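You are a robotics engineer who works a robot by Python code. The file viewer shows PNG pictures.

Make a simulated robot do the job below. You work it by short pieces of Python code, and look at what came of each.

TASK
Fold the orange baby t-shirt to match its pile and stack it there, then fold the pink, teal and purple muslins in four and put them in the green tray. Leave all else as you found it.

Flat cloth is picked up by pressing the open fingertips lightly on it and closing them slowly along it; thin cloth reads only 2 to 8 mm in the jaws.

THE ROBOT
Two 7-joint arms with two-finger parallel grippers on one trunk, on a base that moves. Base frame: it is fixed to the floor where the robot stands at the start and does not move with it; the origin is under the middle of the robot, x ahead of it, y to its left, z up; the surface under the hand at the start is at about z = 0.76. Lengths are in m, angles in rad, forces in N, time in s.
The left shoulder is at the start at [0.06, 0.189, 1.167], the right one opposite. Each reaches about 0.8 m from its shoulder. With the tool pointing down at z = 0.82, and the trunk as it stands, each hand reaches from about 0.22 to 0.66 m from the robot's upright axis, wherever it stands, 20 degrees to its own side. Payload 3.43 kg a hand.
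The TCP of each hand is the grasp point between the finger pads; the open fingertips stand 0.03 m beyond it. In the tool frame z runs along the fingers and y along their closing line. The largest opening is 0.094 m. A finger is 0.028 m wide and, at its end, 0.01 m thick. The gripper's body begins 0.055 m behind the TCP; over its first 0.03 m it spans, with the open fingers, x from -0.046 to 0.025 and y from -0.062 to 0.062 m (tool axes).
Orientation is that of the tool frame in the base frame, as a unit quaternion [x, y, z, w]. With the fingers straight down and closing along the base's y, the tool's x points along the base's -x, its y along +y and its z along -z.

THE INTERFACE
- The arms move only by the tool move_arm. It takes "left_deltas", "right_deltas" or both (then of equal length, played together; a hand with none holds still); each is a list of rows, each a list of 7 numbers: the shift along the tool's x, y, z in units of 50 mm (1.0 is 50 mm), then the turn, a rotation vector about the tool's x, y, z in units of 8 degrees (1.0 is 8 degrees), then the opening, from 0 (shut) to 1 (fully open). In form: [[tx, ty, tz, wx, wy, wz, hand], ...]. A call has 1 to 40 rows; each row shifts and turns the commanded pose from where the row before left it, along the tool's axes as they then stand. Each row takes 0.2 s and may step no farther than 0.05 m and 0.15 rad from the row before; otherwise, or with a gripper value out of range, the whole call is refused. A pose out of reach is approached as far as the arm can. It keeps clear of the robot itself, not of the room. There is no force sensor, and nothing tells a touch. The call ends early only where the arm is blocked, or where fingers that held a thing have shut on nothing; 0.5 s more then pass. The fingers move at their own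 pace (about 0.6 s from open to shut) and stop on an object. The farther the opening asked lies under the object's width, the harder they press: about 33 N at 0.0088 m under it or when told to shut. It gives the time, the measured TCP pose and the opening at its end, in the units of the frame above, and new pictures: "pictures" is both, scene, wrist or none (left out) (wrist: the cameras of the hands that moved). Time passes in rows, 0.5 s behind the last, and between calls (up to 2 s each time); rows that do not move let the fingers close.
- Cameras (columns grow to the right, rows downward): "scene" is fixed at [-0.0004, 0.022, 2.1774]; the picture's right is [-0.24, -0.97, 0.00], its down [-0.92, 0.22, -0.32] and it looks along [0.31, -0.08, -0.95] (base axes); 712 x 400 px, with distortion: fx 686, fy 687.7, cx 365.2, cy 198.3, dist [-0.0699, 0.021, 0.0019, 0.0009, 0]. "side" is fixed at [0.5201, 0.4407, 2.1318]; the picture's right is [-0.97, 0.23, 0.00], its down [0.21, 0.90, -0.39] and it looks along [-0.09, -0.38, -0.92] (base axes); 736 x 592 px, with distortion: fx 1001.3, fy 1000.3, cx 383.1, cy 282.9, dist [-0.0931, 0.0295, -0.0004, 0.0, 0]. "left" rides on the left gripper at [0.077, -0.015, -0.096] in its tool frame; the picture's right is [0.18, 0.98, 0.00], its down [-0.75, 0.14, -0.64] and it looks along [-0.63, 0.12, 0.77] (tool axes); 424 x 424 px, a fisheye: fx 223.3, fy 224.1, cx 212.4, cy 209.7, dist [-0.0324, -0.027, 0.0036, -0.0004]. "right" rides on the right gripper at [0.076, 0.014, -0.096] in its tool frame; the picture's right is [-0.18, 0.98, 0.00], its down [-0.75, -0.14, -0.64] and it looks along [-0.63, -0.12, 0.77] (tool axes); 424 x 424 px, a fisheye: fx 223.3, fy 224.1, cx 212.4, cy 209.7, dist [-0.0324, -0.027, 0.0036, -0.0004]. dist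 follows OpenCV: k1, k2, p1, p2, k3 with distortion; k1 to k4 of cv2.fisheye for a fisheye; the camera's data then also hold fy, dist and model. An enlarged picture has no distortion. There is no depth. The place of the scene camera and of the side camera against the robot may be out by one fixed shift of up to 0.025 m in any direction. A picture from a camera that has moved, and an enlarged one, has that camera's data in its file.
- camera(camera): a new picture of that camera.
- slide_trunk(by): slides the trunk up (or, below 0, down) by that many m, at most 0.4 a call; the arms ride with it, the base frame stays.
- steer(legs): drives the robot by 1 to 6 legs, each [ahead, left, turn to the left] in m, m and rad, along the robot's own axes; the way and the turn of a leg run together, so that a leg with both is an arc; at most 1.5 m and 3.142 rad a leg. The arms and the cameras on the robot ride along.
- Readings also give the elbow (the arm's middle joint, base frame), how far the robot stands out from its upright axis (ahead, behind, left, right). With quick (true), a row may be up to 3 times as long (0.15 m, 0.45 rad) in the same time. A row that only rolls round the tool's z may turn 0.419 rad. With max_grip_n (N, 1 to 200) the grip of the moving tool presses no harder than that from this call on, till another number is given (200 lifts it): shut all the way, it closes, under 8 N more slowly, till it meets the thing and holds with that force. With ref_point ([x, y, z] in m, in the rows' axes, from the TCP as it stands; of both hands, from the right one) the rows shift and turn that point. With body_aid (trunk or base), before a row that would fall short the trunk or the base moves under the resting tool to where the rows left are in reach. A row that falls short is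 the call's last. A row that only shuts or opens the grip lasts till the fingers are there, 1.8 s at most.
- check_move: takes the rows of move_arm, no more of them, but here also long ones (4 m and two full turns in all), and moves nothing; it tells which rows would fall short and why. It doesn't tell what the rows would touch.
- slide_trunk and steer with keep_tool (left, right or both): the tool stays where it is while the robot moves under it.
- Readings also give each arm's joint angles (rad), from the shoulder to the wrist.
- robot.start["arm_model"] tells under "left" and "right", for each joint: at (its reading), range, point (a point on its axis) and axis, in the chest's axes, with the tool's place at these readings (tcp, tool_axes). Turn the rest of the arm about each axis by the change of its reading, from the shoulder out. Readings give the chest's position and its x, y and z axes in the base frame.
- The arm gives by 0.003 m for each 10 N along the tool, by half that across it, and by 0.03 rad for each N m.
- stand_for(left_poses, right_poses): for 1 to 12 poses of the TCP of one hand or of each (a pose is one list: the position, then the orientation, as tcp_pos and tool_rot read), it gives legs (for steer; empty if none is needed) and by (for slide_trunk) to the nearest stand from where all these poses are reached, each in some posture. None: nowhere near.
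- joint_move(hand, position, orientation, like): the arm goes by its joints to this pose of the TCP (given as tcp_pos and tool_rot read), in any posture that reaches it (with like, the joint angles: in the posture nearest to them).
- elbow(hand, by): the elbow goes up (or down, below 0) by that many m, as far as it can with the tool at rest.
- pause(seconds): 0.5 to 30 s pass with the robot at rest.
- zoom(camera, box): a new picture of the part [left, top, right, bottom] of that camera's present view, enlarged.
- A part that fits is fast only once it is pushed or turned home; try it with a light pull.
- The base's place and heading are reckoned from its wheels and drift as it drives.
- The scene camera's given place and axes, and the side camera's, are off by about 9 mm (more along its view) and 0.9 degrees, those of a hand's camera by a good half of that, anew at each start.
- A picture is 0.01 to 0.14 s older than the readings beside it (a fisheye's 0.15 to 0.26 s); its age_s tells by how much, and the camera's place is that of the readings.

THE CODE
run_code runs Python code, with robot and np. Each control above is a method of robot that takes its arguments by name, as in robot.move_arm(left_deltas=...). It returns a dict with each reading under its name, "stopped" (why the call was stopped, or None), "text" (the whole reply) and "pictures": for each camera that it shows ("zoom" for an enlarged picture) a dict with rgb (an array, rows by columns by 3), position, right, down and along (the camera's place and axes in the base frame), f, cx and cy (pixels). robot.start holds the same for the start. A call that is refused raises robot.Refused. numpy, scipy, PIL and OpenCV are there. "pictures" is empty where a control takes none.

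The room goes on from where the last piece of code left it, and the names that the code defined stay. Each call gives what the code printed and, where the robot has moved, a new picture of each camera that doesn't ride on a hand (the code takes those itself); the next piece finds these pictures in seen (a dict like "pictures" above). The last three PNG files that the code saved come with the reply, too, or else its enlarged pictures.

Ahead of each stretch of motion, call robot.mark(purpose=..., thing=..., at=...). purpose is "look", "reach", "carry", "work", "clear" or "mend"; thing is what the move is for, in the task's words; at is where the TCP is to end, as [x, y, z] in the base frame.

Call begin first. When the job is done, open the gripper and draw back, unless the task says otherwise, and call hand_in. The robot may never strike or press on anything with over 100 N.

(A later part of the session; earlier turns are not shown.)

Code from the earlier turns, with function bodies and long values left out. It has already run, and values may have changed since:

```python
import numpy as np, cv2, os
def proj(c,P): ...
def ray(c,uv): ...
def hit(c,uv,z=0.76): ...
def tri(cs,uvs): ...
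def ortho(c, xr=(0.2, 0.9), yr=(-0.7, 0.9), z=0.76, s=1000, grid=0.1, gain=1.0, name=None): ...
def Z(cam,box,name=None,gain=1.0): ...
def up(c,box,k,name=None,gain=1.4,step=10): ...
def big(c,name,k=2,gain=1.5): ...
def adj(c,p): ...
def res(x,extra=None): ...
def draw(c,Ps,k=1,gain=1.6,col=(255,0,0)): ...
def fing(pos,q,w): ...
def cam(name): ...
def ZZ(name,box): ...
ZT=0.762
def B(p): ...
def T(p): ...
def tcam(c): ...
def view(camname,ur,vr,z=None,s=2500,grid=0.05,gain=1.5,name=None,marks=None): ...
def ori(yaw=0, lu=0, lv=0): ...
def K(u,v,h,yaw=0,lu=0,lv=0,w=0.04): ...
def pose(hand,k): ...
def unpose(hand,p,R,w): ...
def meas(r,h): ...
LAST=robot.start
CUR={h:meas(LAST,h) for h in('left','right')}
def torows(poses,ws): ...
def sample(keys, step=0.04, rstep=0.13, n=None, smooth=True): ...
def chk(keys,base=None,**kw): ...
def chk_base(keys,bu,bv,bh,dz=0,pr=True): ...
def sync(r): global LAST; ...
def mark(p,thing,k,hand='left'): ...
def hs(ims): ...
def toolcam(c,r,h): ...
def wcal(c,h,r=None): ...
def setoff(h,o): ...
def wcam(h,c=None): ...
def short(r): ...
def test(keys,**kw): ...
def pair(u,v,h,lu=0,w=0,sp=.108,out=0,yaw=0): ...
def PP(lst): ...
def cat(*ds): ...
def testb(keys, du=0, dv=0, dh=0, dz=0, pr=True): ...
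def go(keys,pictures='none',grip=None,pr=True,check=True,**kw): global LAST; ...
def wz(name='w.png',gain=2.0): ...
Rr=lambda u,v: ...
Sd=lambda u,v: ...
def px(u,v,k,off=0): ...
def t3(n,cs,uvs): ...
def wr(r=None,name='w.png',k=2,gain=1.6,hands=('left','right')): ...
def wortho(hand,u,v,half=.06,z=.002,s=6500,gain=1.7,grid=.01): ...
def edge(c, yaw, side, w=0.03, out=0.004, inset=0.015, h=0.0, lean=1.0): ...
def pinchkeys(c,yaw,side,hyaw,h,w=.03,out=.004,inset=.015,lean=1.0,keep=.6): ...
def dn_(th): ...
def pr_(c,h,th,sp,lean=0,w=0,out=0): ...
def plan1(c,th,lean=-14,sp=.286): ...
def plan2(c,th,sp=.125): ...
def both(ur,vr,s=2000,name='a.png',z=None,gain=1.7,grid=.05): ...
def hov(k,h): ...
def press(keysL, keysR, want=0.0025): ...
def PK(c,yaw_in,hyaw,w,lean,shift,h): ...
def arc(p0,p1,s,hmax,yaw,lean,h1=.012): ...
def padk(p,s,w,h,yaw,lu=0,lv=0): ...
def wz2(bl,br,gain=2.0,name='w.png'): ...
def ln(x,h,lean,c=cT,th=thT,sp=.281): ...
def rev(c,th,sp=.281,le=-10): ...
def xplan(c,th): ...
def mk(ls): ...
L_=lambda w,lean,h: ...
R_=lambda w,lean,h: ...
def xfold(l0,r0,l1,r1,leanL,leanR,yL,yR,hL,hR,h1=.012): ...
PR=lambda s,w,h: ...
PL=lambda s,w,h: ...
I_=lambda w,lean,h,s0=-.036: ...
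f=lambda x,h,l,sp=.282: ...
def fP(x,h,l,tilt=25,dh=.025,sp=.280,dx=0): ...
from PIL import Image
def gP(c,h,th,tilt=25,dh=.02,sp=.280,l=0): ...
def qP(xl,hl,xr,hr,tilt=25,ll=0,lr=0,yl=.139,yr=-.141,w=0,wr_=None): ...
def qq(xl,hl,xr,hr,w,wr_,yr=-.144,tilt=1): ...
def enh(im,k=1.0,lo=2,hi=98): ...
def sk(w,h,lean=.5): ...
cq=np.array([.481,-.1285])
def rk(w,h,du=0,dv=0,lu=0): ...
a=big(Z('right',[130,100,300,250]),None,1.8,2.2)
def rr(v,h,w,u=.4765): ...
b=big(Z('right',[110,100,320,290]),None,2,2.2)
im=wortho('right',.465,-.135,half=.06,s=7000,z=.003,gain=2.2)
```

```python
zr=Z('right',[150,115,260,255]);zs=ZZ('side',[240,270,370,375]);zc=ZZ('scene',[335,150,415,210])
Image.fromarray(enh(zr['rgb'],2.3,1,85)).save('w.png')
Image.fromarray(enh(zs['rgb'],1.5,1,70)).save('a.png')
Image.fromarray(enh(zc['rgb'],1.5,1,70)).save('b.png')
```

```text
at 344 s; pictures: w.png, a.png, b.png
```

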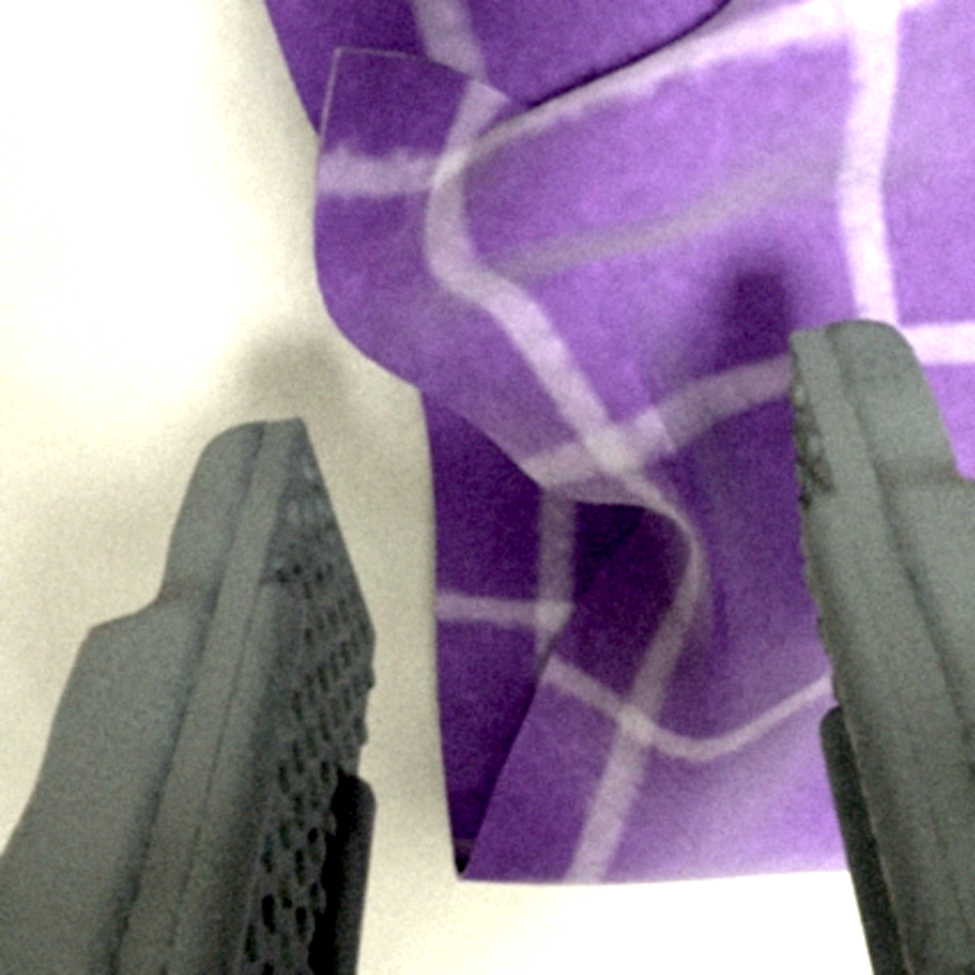

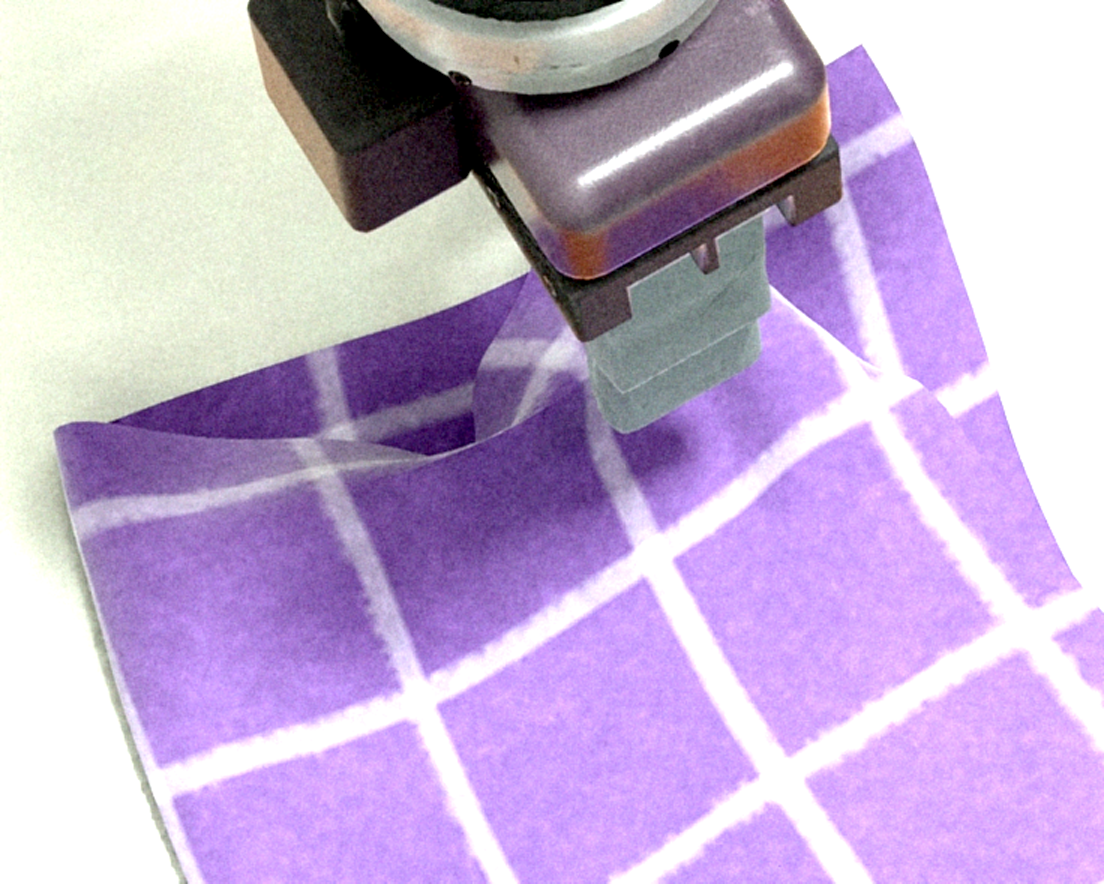

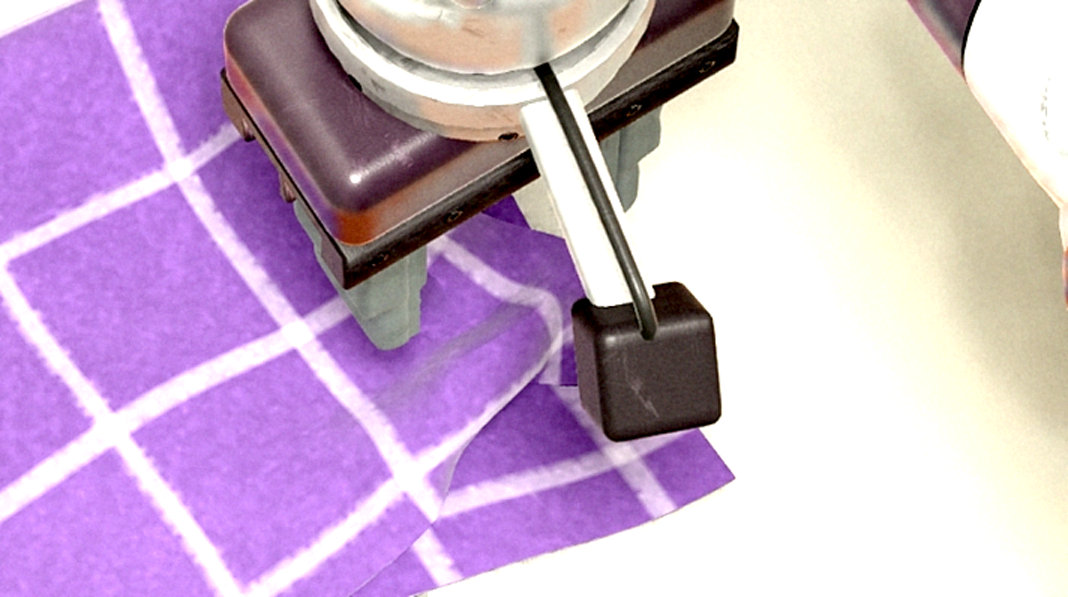

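```python
c=wcam('left');print(proj(c,[[.452,-.168,ZT+.005],[.48,-.15,ZT+.025]]))
Image.fromarray(big(cam('left'),None,2,1.6)).save('w.png')
c=wcam('right');print(c['position'] if 'position' in c else c.keys())
print(LAST['text'])
```

```text
[[190.3549 306.4497]
 [207.5951 315.0523]]
[ 0.4028 -0.1489  0.9279]
t: 343.6
left_tcp_pos: [0.3574, 0.1634, 0.8496]
left_tool_rot: [0.591, 0.807, -0.001, -0.001]
left_grip_width: 0.0503
left_joint angles: [-0.021, 0.34, 0.953, 1.829, 0.016, 0.021, -1.438]
left_elbow: [0.317, 0.157, 1.325]
right_tcp_pos: [0.4943, -0.1019, 0.835]
right_tool_rot: [-0.166, 0.986, 0.0, 0.001]
right_grip_width: 0.0445
right_joint angles: [-0.248, 0.895, 0.215, 1.895, -0.007, 0.133, 0.099]
right_elbow: [0.4281, -0.1318, 1.304]
right joints allow a turn about the tool's z of: [2.967, -3.142]
trunk travel left (down, up): [-0.737, 0.253]
robot x, y, heading: [0.0795, -0.0735, 0.178]
stands out: [0.45, 0.26, 0.29, 0.27]
chest position: [0.0806, -0.0728, 1.165]
chest axes: [[0.9839, 0.1789, -0.0015], [-0.1789, 0.9839, -0.0003], [0.0014, 0.0006, 1.0]]
at 344 s; pictures: w.png
```

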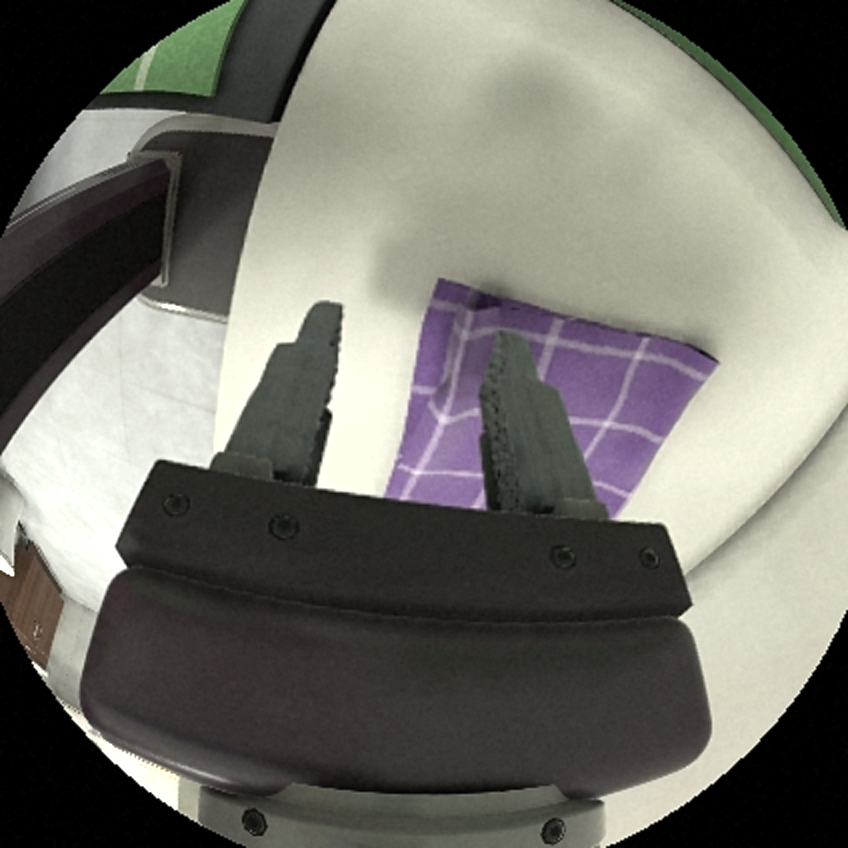

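```python
zA=wcam('right',Z('right',[150,115,260,255]))
def ck(u,v,h,w,lean=0,yaw=100):
    e_,_=dn_(yaw-90);return K(u,v,h,yaw,*(lean*e_),w)
ks=[K(.476,-.15,.055,45,2,0,.043),K(.469,-.16,.052,85,2,0,.04),ck(.467,-.164,.04,.04)]
print(test({'right':ks+[ck(.467,-.164,.007,.04),ck(.463,-.155,.035,0,10),ck(.462,-.15,.035,0,30)]}))
mark('mend','purple muslin',ck(.467,-.164,.007,0),'right')
go({'right':ks},step=.025)
zB=Z('right',[130,110,290,260])
im=wortho('right',.47,-.15,half=.06,s=7000,z=.003,gain=2.2)
Image.fromarray(hs([big(zB,None,2,2.2),im])).save('w.png')
print(wcam('right')['position'])
```

```text
True
right 14 rows; meas [ 0.4675 -0.1645  0.0393 99.6628  0.     -0.      0.0417] err mm [ 0.5 -0.5 -0.7]
[ 0.4693 -0.2416  0.9224]
at 347 s; pictures: scene, side, w.png
```

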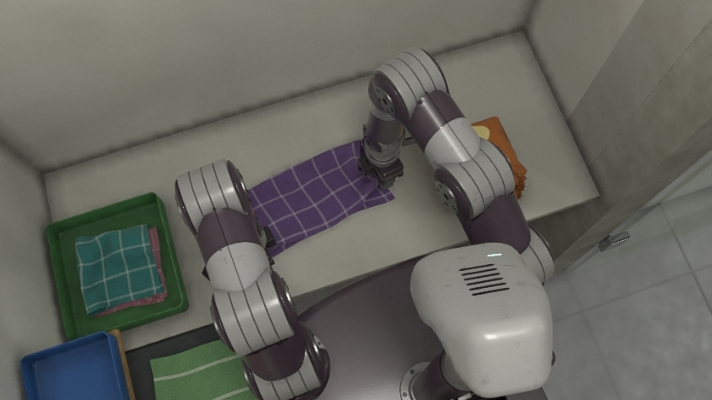

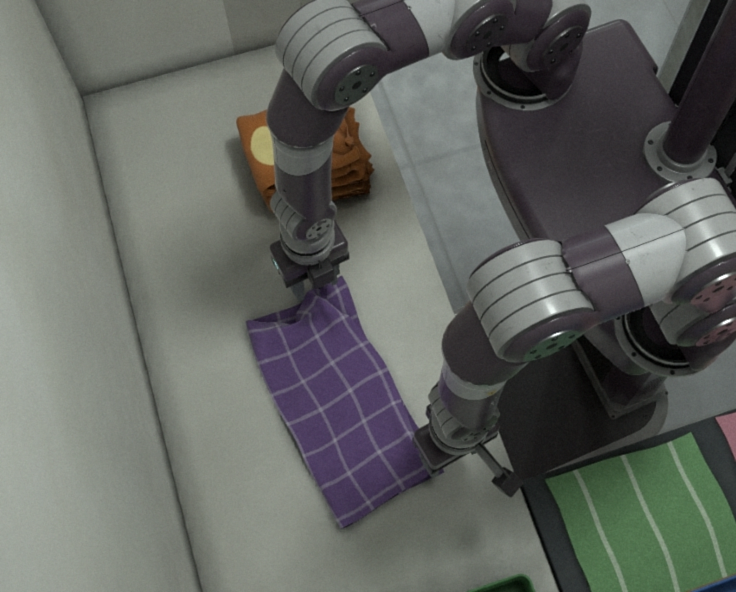

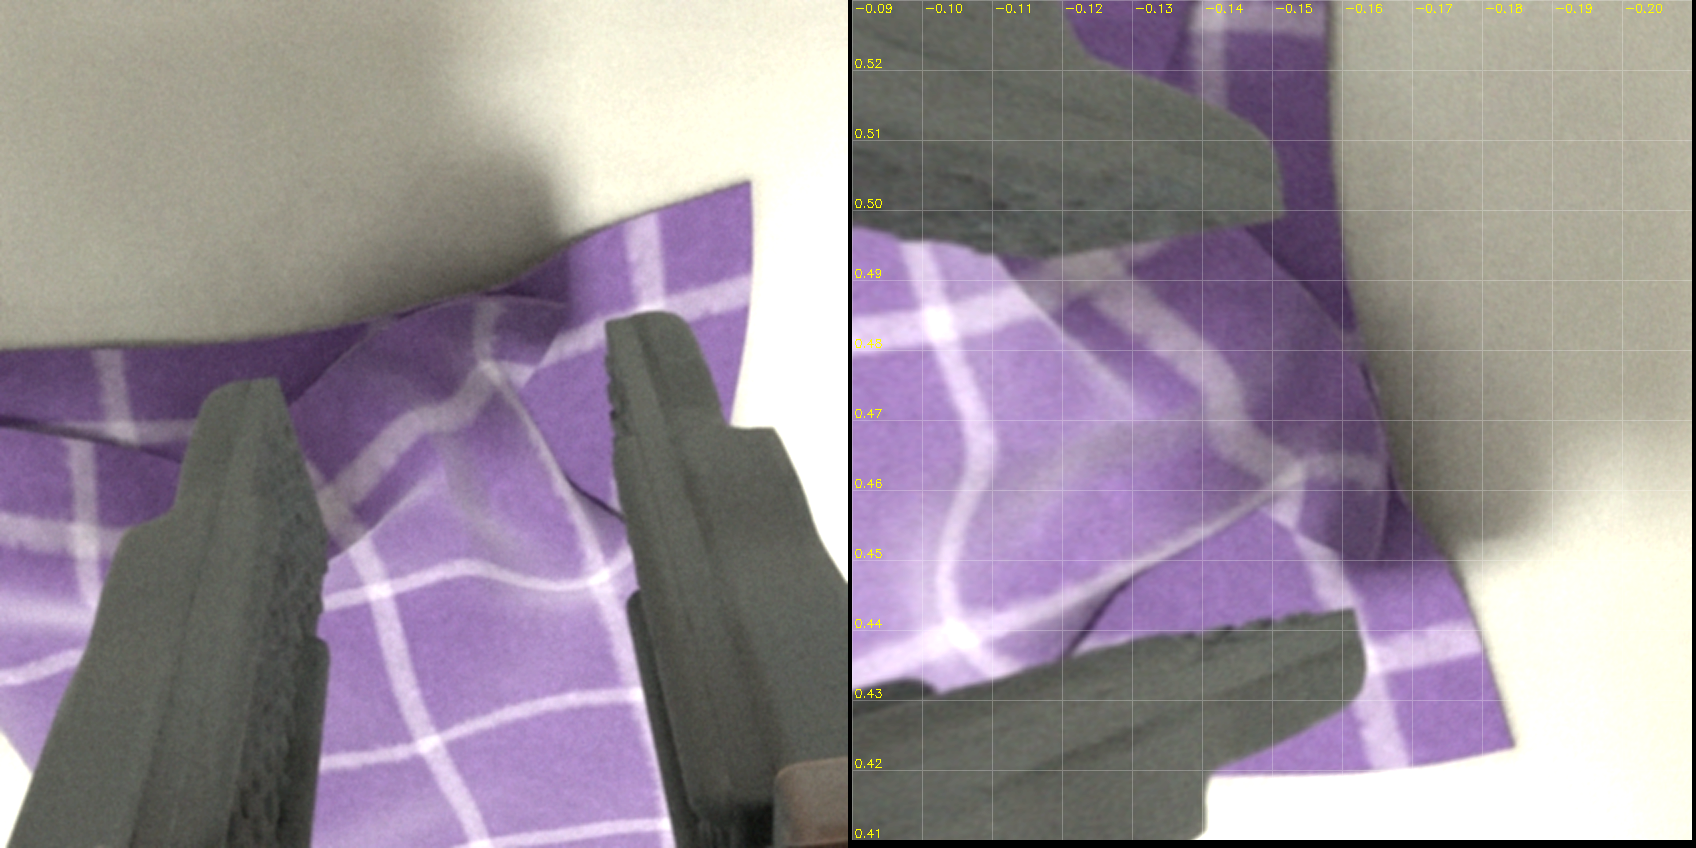

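```python
go({'right':[ck(.467,-.163,.018,.042),ck(.467,-.163,.006,.042),ck(.464,-.1635,.006,.022),ck(.461,-.164,.006,0),ck(.461,-.164,.006,0)]},step=.014,n=[0,0,2,3,1])
a=big(Z('right',[130,100,300,250]),None,1.8,2.2)
go({'right':[ck(.461,-.162,.022,0,6),ck(.462,-.159,.037,0,14)]},step=.012)
b=big(Z('right',[110,90,320,275]),None,1.8,2.2)
Image.fromarray(hs([a,b])).save('w.png')
both((.38,.63),(-.24,.06),s=2600,gain=1.8)
```

```text
right 9 rows; meas [ 0.4622 -0.1642  0.0056 99.7537 -0.162  -0.0064  0.0023] err mm [ 1.2 -0.2 -0.4]
right 4 rows; meas [ 0.4631 -0.1591  0.0369 99.8599 13.4771  2.418   0.0023] err mm [ 1.1 -0.1 -0.1]
at 350 s; pictures: scene, side, w.png, a.png
```

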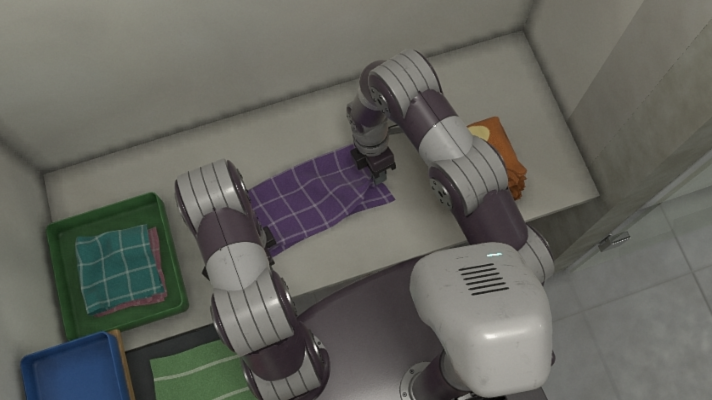

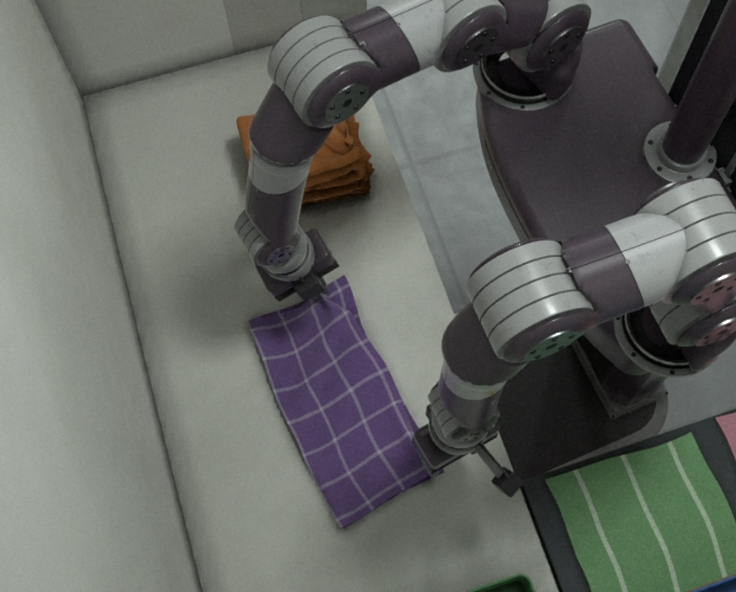

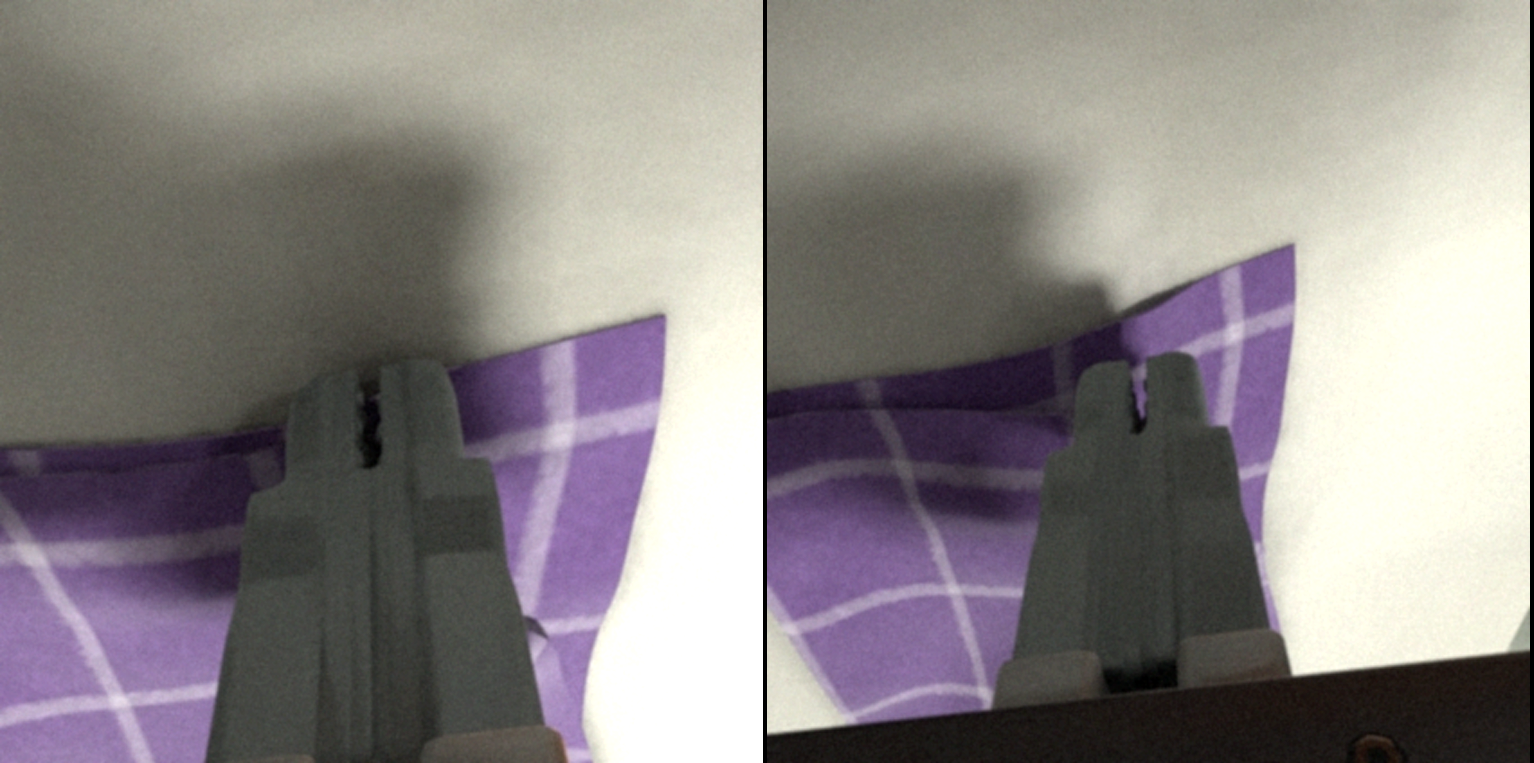

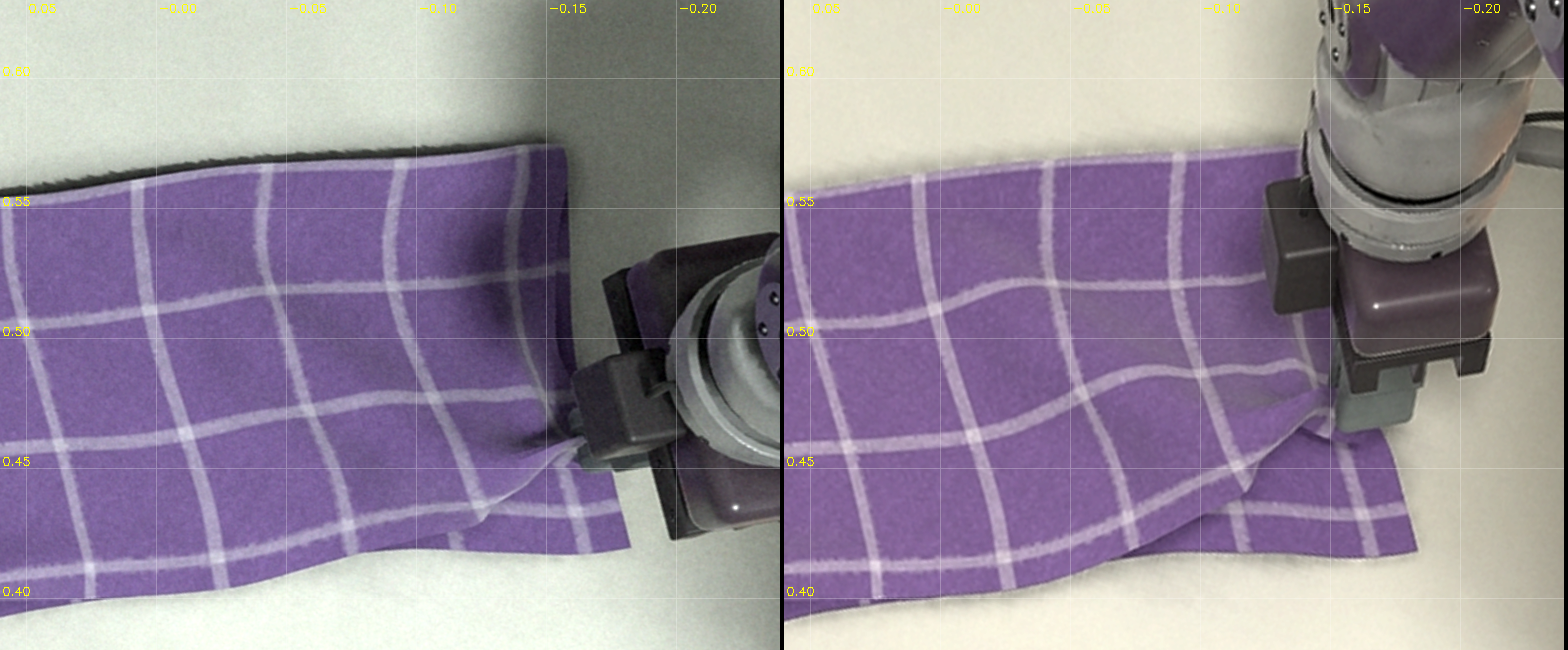

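```python
e_,_=dn_(10)
go({'right':[ck(.461,-.151,.034,0,32)]},step=.012)
go({'right':[ck(.456,-.152,.042,.035,32),ck(.452,-.153,.055,.045,24)]},step=.03,n=[1,2])
b=big(Z('right',[110,90,320,275]),None,1.8,2.2)
im=wortho('right',.46,-.15,half=.06,s=6300,z=.003,gain=2.2)
Image.fromarray(hs([b,im])).save('w.png')
both((.38,.63),(-.24,.06),s=2600,gain=1.8)
```

```text
right 3 rows; meas [ 0.4614 -0.1514  0.0338 99.9169 30.9955  5.3841  0.0023] err mm [ 0.4 -0.4 -0.2]
right 3 rows; meas [ 0.4532 -0.1535  0.0548 99.9838 23.1017  3.9858  0.0452] err mm [ 1.2 -0.5 -0.2]
at 353 s; pictures: scene, side, w.png, a.png
```

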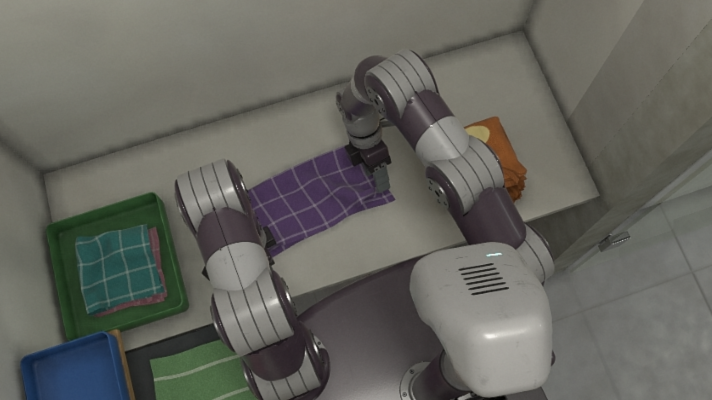

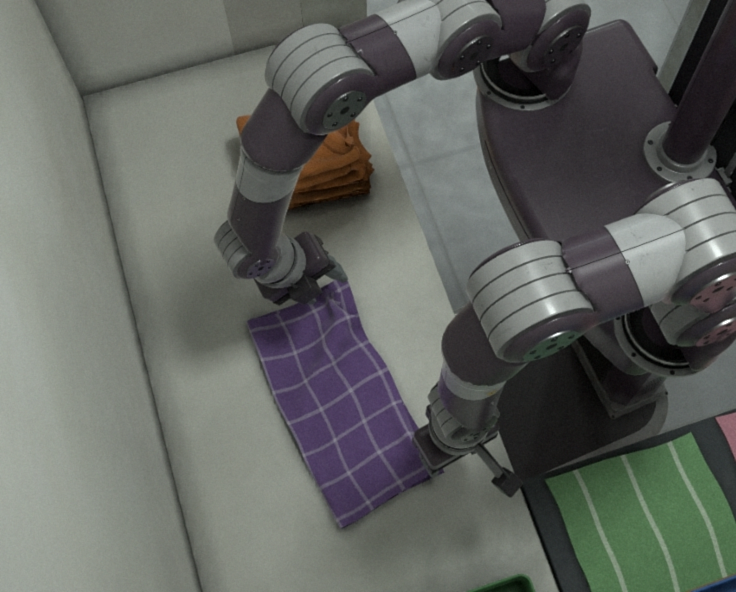

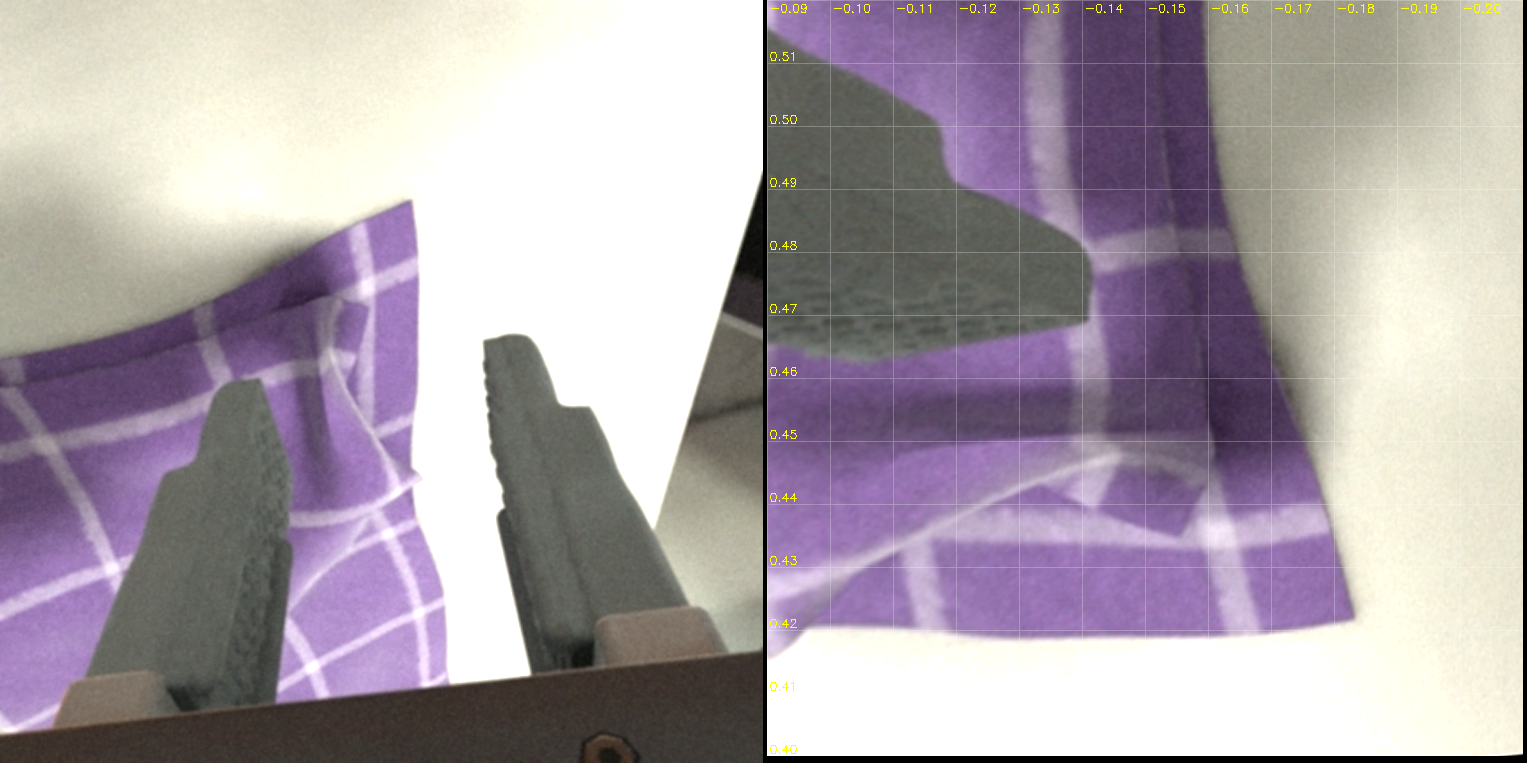

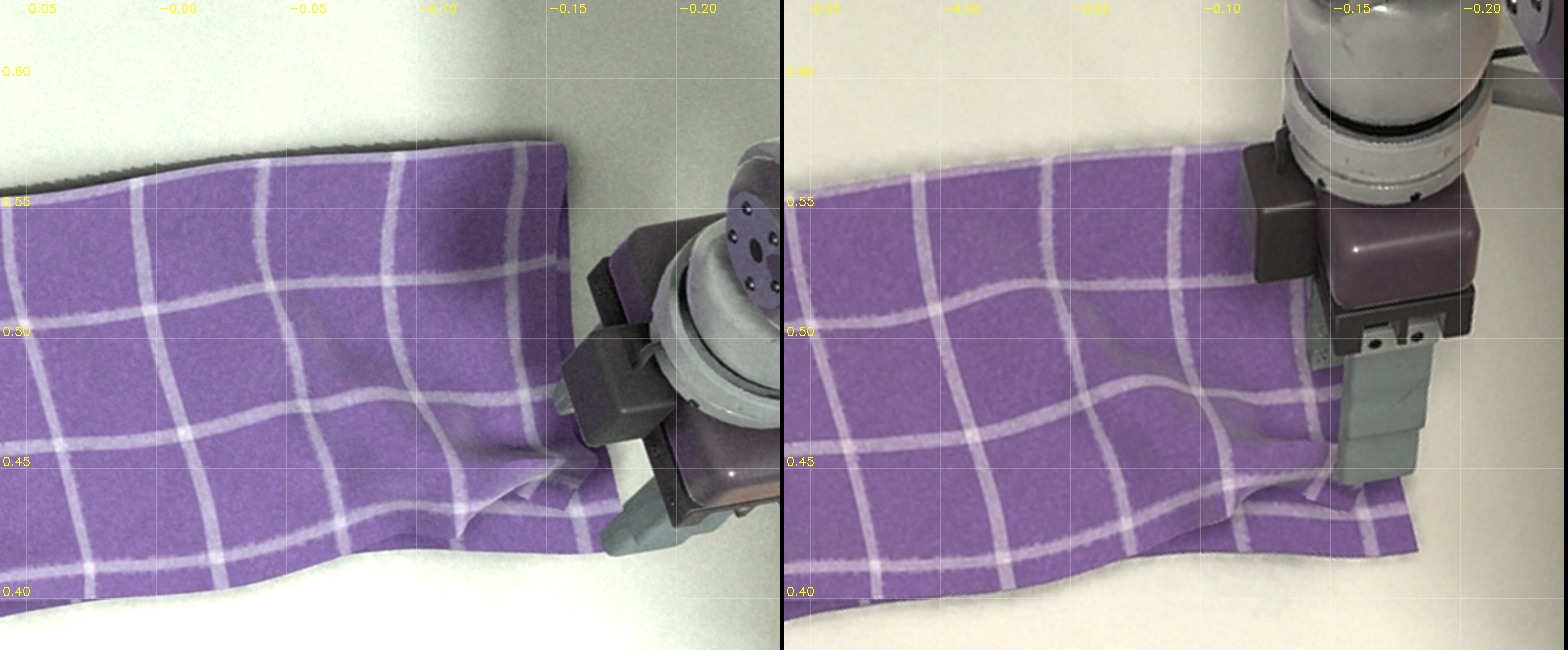

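```python
im,c=view('side',(.35,.61),(-.22,.20),s=3400,gain=1.6,grid=.02)
Image.fromarray(im).save('a.png')
thX=8;dX,nX=dn_(thX)
cF=np.array([.556,-.1555])
def tryx(sp,leanR=0):
    cN=cF-sp*dX-.004*nX
    Lh=PK(cF,thX+90,thX-180,.032,2.2,.012,.05);Rh=PK(cN,thX+90,thX,.041,1.8,.0265,.05);Rh[4:6]+=-leanR*dX
    L0=Lh.copy();L0[2]=.001;R0_=Rh.copy();R0_[2]=-.004
    ks={'left':[K(.45,.06,.08,-110),K(.54,-.06,.07,-160),Lh,L0],'right':[K(.45,-.153,.06,70,8,0),K(.455,-.148,.06,25,2,0),Rh,R0_]}
    return test(ks)
for sp in (.125,.115,.105,.097,.09): print(sp,tryx(sp))
for sp in (.105,.097,.09): print(sp,'lean',tryx(sp,8))
```

```text
0.125 True
17 rows left hand would fall short: row 15 (row 15: the arm would meet the other arm; short by 0.011 m and 0.017 rad
0.115 False
17 rows left hand would fall short: row 15 (row 15: the arm would meet the other arm; short by 0.018 m and 0.035 rad
0.105 False
17 rows left hand would fall short: row 14, 15 (row 14: the arm would meet the other arm; short by 0.003 m and 0.0 rad
0.097 False
17 rows left hand would fall short: row 14, 15 (row 14: the arm would meet the other arm; short by 0.008 m and 0.017 rad
0.09 False
17 rows left hand would fall short: row 17 (row 17: the arm would meet the other arm; short by 0.011 m and 0.0 rad
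0.105 lean False
17 rows left hand would fall short: row 16 (row 16: the arm would meet the other arm; short by 0.011 m and 0.0 rad
0.097 lean False
17 rows left hand would fall short: row 15, 16 (row 15: the arm would meet the other arm; short by 0.005 m and 0.017 rad
0.09 lean False
at 353 s; pictures: scene, side, a.png
```

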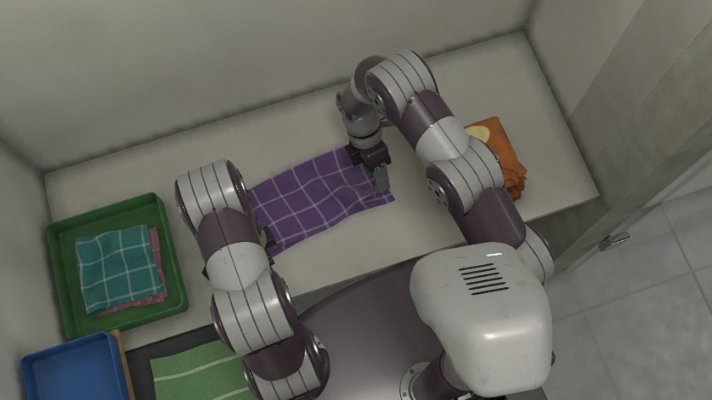

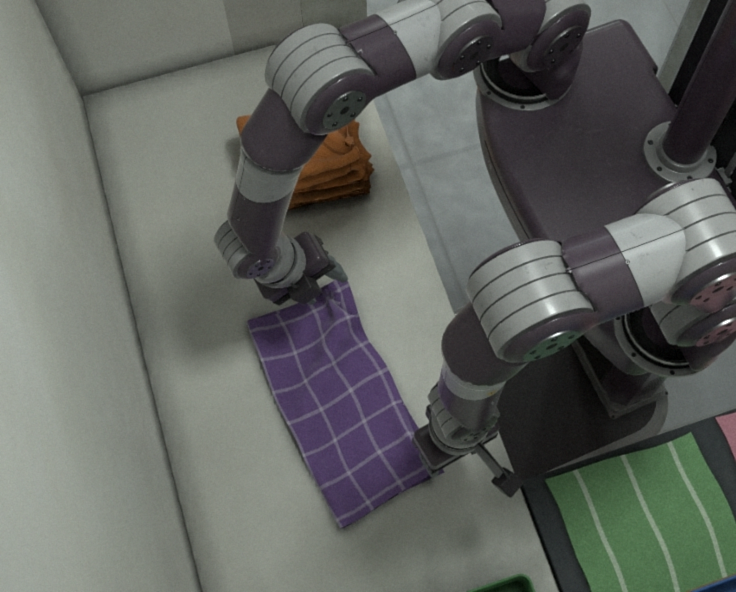

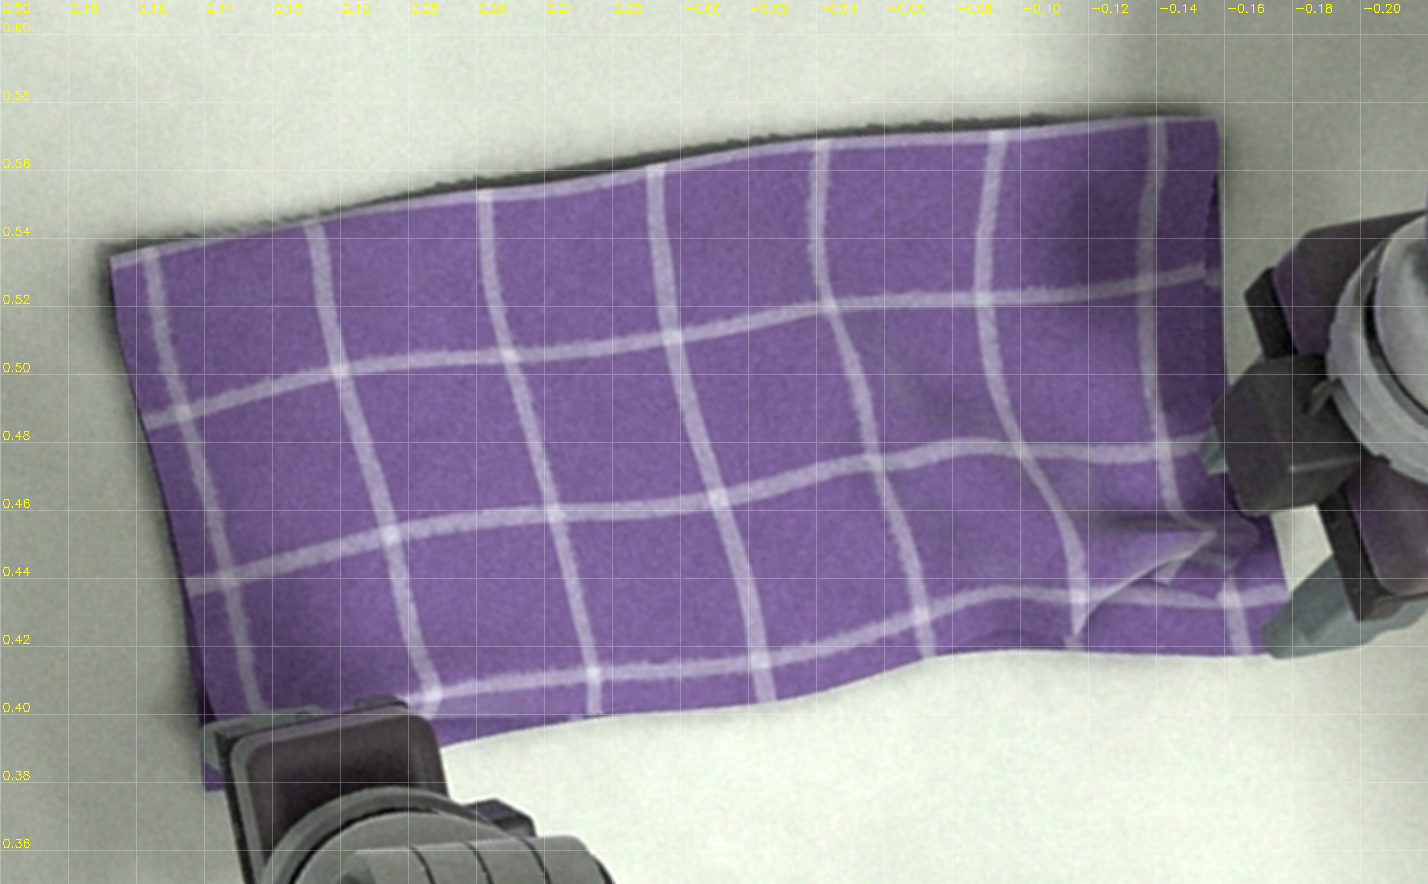

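```python
cF=np.array([.557,-.155])
def tryy(uN,lu,lv,show=False):
    cN=np.array([uN,-.166])
    Lh=PK(cF,thX+90,thX-180,.032,2.2,.012,.04);L0=Lh.copy();L0[2]=.001;L1=PK(cF,thX+90,thX-180,0,5,.028,.001)
    Rh=PK(cN,thX+90,thX,0,4.5,.047,.005);Rh[4:6]+=-lu*dX-lv*nX
    ks={'left':[K(.42,.1,.08,-100),K(.5,.03,.08,-140),K(.55,-.06,.07,-165),Lh,L0,L1],'right':[K(.45,-.153,.06,70,8,0),K(.455,-.148,.06,25,2,0),Rh,Rh,Rh,Rh]}
    out=sample(ks);a={}
    for h,s in out.items(): a[h+'_deltas']=torows([pose(h,k) for k in s],s[1:,6])
    r=robot.check_move(**a);return 'every row' in r['text'],short(r)[:150],np.round((L1-Rh)[:2],3)
for uN in (.468,.462):
  for lu,lv in ((10,0),(14,0),(18,0),(10,10),(6,15)): print(uN,lu,lv,tryy(uN,lu,lv))
```

```text
0.468 10 0 (True, 'every row is in reach', array([ 0.092, -0.008]))
0.468 14 0 (True, 'every row is in reach', array([ 0.092, -0.008]))
0.468 18 0 (False, 'left hand would fall short: row 19, 20 (row 19: the arm would meet the other arm; short by 0.019 m and 0.017 rad', array([ 0.092, -0.008]))
0.468 10 10 (True, 'every row is in reach', array([ 0.092, -0.008]))
0.468 6 15 (True, 'every row is in reach', array([ 0.092, -0.008]))
0.462 10 0 (True, 'every row is in reach', array([ 0.098, -0.008]))
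0.462 14 0 (True, 'every row is in reach', array([ 0.098, -0.008]))
0.462 18 0 (False, 'left hand would fall short: row 19, 20 (row 19: the arm would meet the other arm; short by 0.019 m and 0.017 rad', array([ 0.098, -0.008]))
0.462 10 10 (True, 'every row is in reach', array([ 0.098, -0.008]))
0.462 6 15 (True, 'every row is in reach', array([ 0.098, -0.008]))
at 353 s; pictures: scene, side
```

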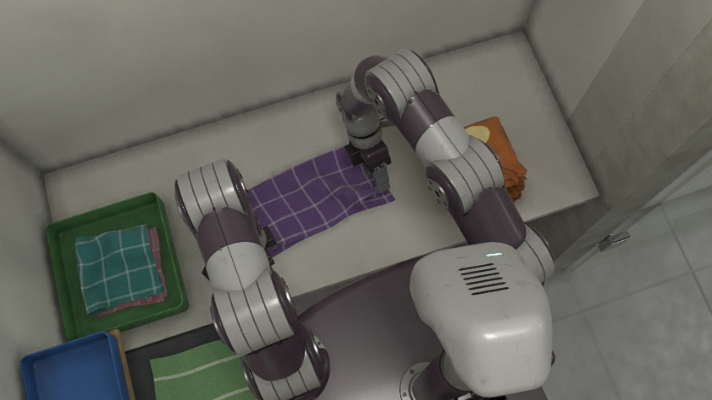

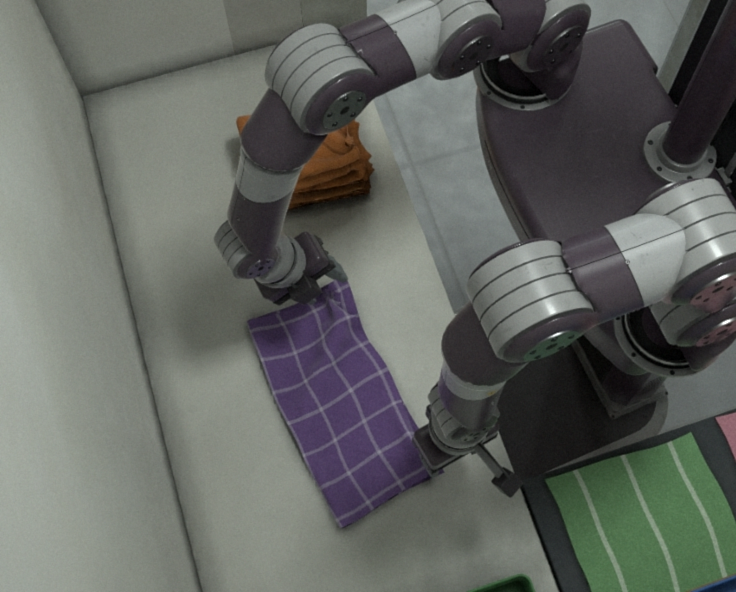

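```python
def tryz(uN,lR0,lR1,lL1,yL=None,yR=None):
    cN=np.array([uN,-.166])
    Lh=PK(cF,thX+90,thX-180,.032,2.2,.012,.04);L1=PK(cF,thX+90,thX-180,0,5,.028,.001)
    Rh=PK(cN,thX+90,thX,0,4.5,.047,.005);Rh[4:6]+=-lR0*dX
    ks={'left':[K(.42,.1,.08,-100),K(.5,.03,.08,-140),K(.55,-.06,.07,-165),Lh,L1],'right':[K(.45,-.153,.06,70,8,0),K(.455,-.148,.06,25,2,0),Rh,Rh,Rh]}
    sv={h:CUR[h].copy() for h in CUR};CUR['left']=L1;CUR['right']=Rh
    l0=L1[:2];r0=Rh[:2]
    xk=xfold(l0,r0,l0+.272*nX,r0+.25*nX,lL1*dX,-lR1*dX,yL or thX-180,yR or thX,.116,.10)
    for h in sv: CUR[h]=sv[h]
    ks=cat(ks,xk);out=sample(ks,step=.05);a={}
    for h,s in out.items():
        st=max(1,int(np.ceil((len(s)-1)/40)));s=np.vstack([s[:-1:st],s[-1:]]);a[h+'_deltas']=torows([pose(h,k) for k in s],s[1:,6])
    r=robot.check_move(**a);return 'every row' in r['text'],len(s)-1,short(r)[:170]
for args in ((.466,11,11,0),(.466,11,8,6),(.466,11,4,10),(.466,11,0,14)): print(args,tryz(*args))
```

```text
(0.466, 11, 11, 0) (False, 30, 'left hand would fall short: row 24 (row 24: the arm would meet the other arm; short by 0.03 m and 0.0 rad; the last pose is in reach with the trunk moved by 0.1 m')
(0.466, 11, 8, 6) (False, 30, 'left hand would fall short: row 24 (row 24: the arm would meet the other arm; short by 0.03 m and 0.017 rad')
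(0.466, 11, 4, 10) (False, 30, 'left hand would fall short: row 24 (row 24: the arm would meet the other arm; short by 0.03 m and 0.017 rad')
(0.466, 11, 0, 14) (False, 30, 'left hand would fall short: row 30 (row 30: joint 7 at its end (1 is at the shoulder); short by 0.021 m and 0.035 rad | right hand would fall short: row 30 (row 30: the a')
at 353 s; pictures: scene, side
```

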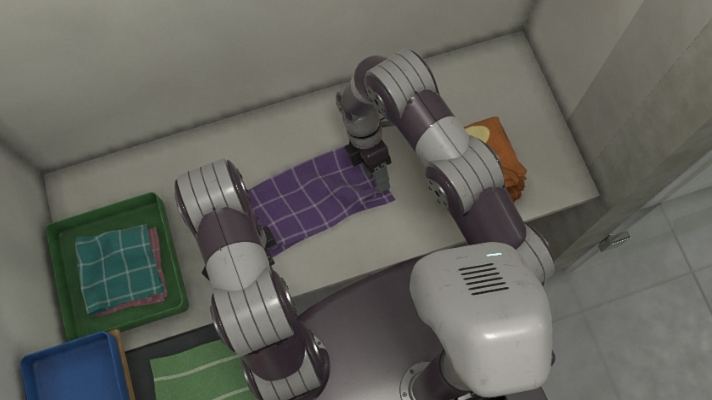

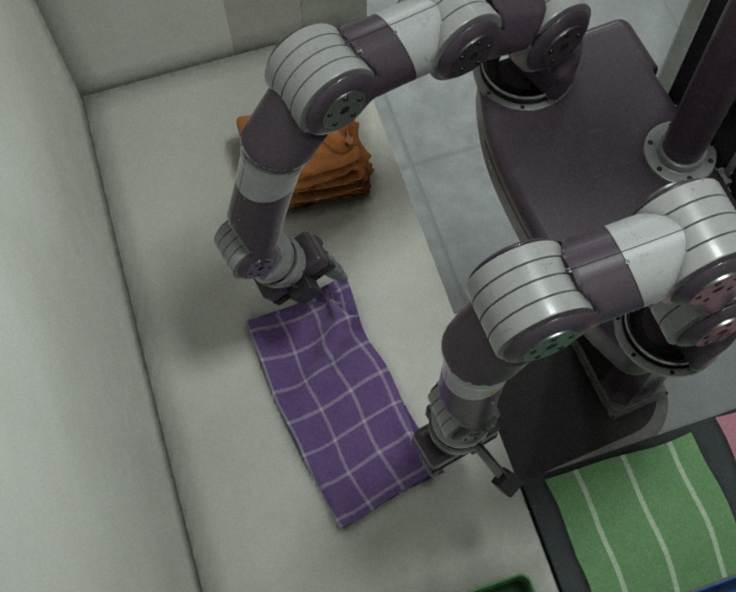

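```python
for k_,v_ in list(globals().items()):
    if isinstance(v_,dict) and set(v_)=={'left','right'} and isinstance(v_['left'],list) and len(v_['left'])==6:
        print(k_);print(np.round(np.hstack([v_['left'],v_['right']]),3)[[0,2,5]])
def tryz(uN,lR0,Rl,Ll,yL=None,yR=None,nL0=5,nR0=4.5):
    cN=np.array([uN,-.166 if uN>.45 else -.175])
    Lh=PK(cF,thX+90,thX-180,.032,2.2,.012,.04);L1=PK(cF,thX+90,thX-180,0,5,.028,.001)
    Rh=PK(cN,thX+90,thX,0,4.5,.047,.005);Rh[4:6]+=-lR0*dX
    ks={'left':[K(.42,.1,.08,-100),K(.5,.03,.08,-140),K(.55,-.06,.07,-165),Lh,L1],'right':[K(.45,-.153,.06,70,8,0),K(.455,-.148,.06,25,2,0),Rh,Rh,Rh]}
    sv={h:CUR[h].copy() for h in CUR};CUR['left']=L1;CUR['right']=Rh
    l0=L1[:2];r0=Rh[:2]
    xk=xfold(l0,r0,l0+.272*nX,r0+.25*nX,Ll[0]*dX+Ll[1]*nX,Rl[0]*dX+Rl[1]*nX,yL or thX-180,yR or thX,.116,.10)
    for h in sv: CUR[h]=sv[h]
    ks=cat(ks,xk);out=sample(ks,step=.05);a={}
    for h,s in out.items():
        st=max(1,int(np.ceil((len(s)-1)/40)));s=np.vstack([s[:-1:st],s[-1:]]);a[h+'_deltas']=torows([pose(h,k) for k in s],s[1:,6])
    r=robot.check_move(**a);return 'every row' in r['text'],len(s)-1,short(r)[:140]
for args in ((.44,0,(0,0),(0,4),-160,20),(.466,11,(-8,-10),(6,10),-160,20),(.466,11,(-5,-15),(10,10),-160,10),(.466,11,(-3,-8),(12,4),-160,10),(.466,11,(-3,-8),(12,4),-160,25),(.455,8,(-3,-8),(8,4),-160,20)): print(args,tryz(*args))
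```

```text
ft
Traceback (most recent call last):
  File "code192", line 3, in <module>
    print(k_);print(np.round(np.hstack([v_['left'],v_['right']]),3)[[0,2,5]])
                             ~~~~~~~~~^^^^^^^^^^^^^^^^^^^^^^^^^^
ValueError: all the input array dimensions except for the concatenation axis must match exactly, but along dimension 0, the array at index 0 has size 6 and the array at index 1 has size 3
at 353 s; pictures: none, as the robot has not moved
```

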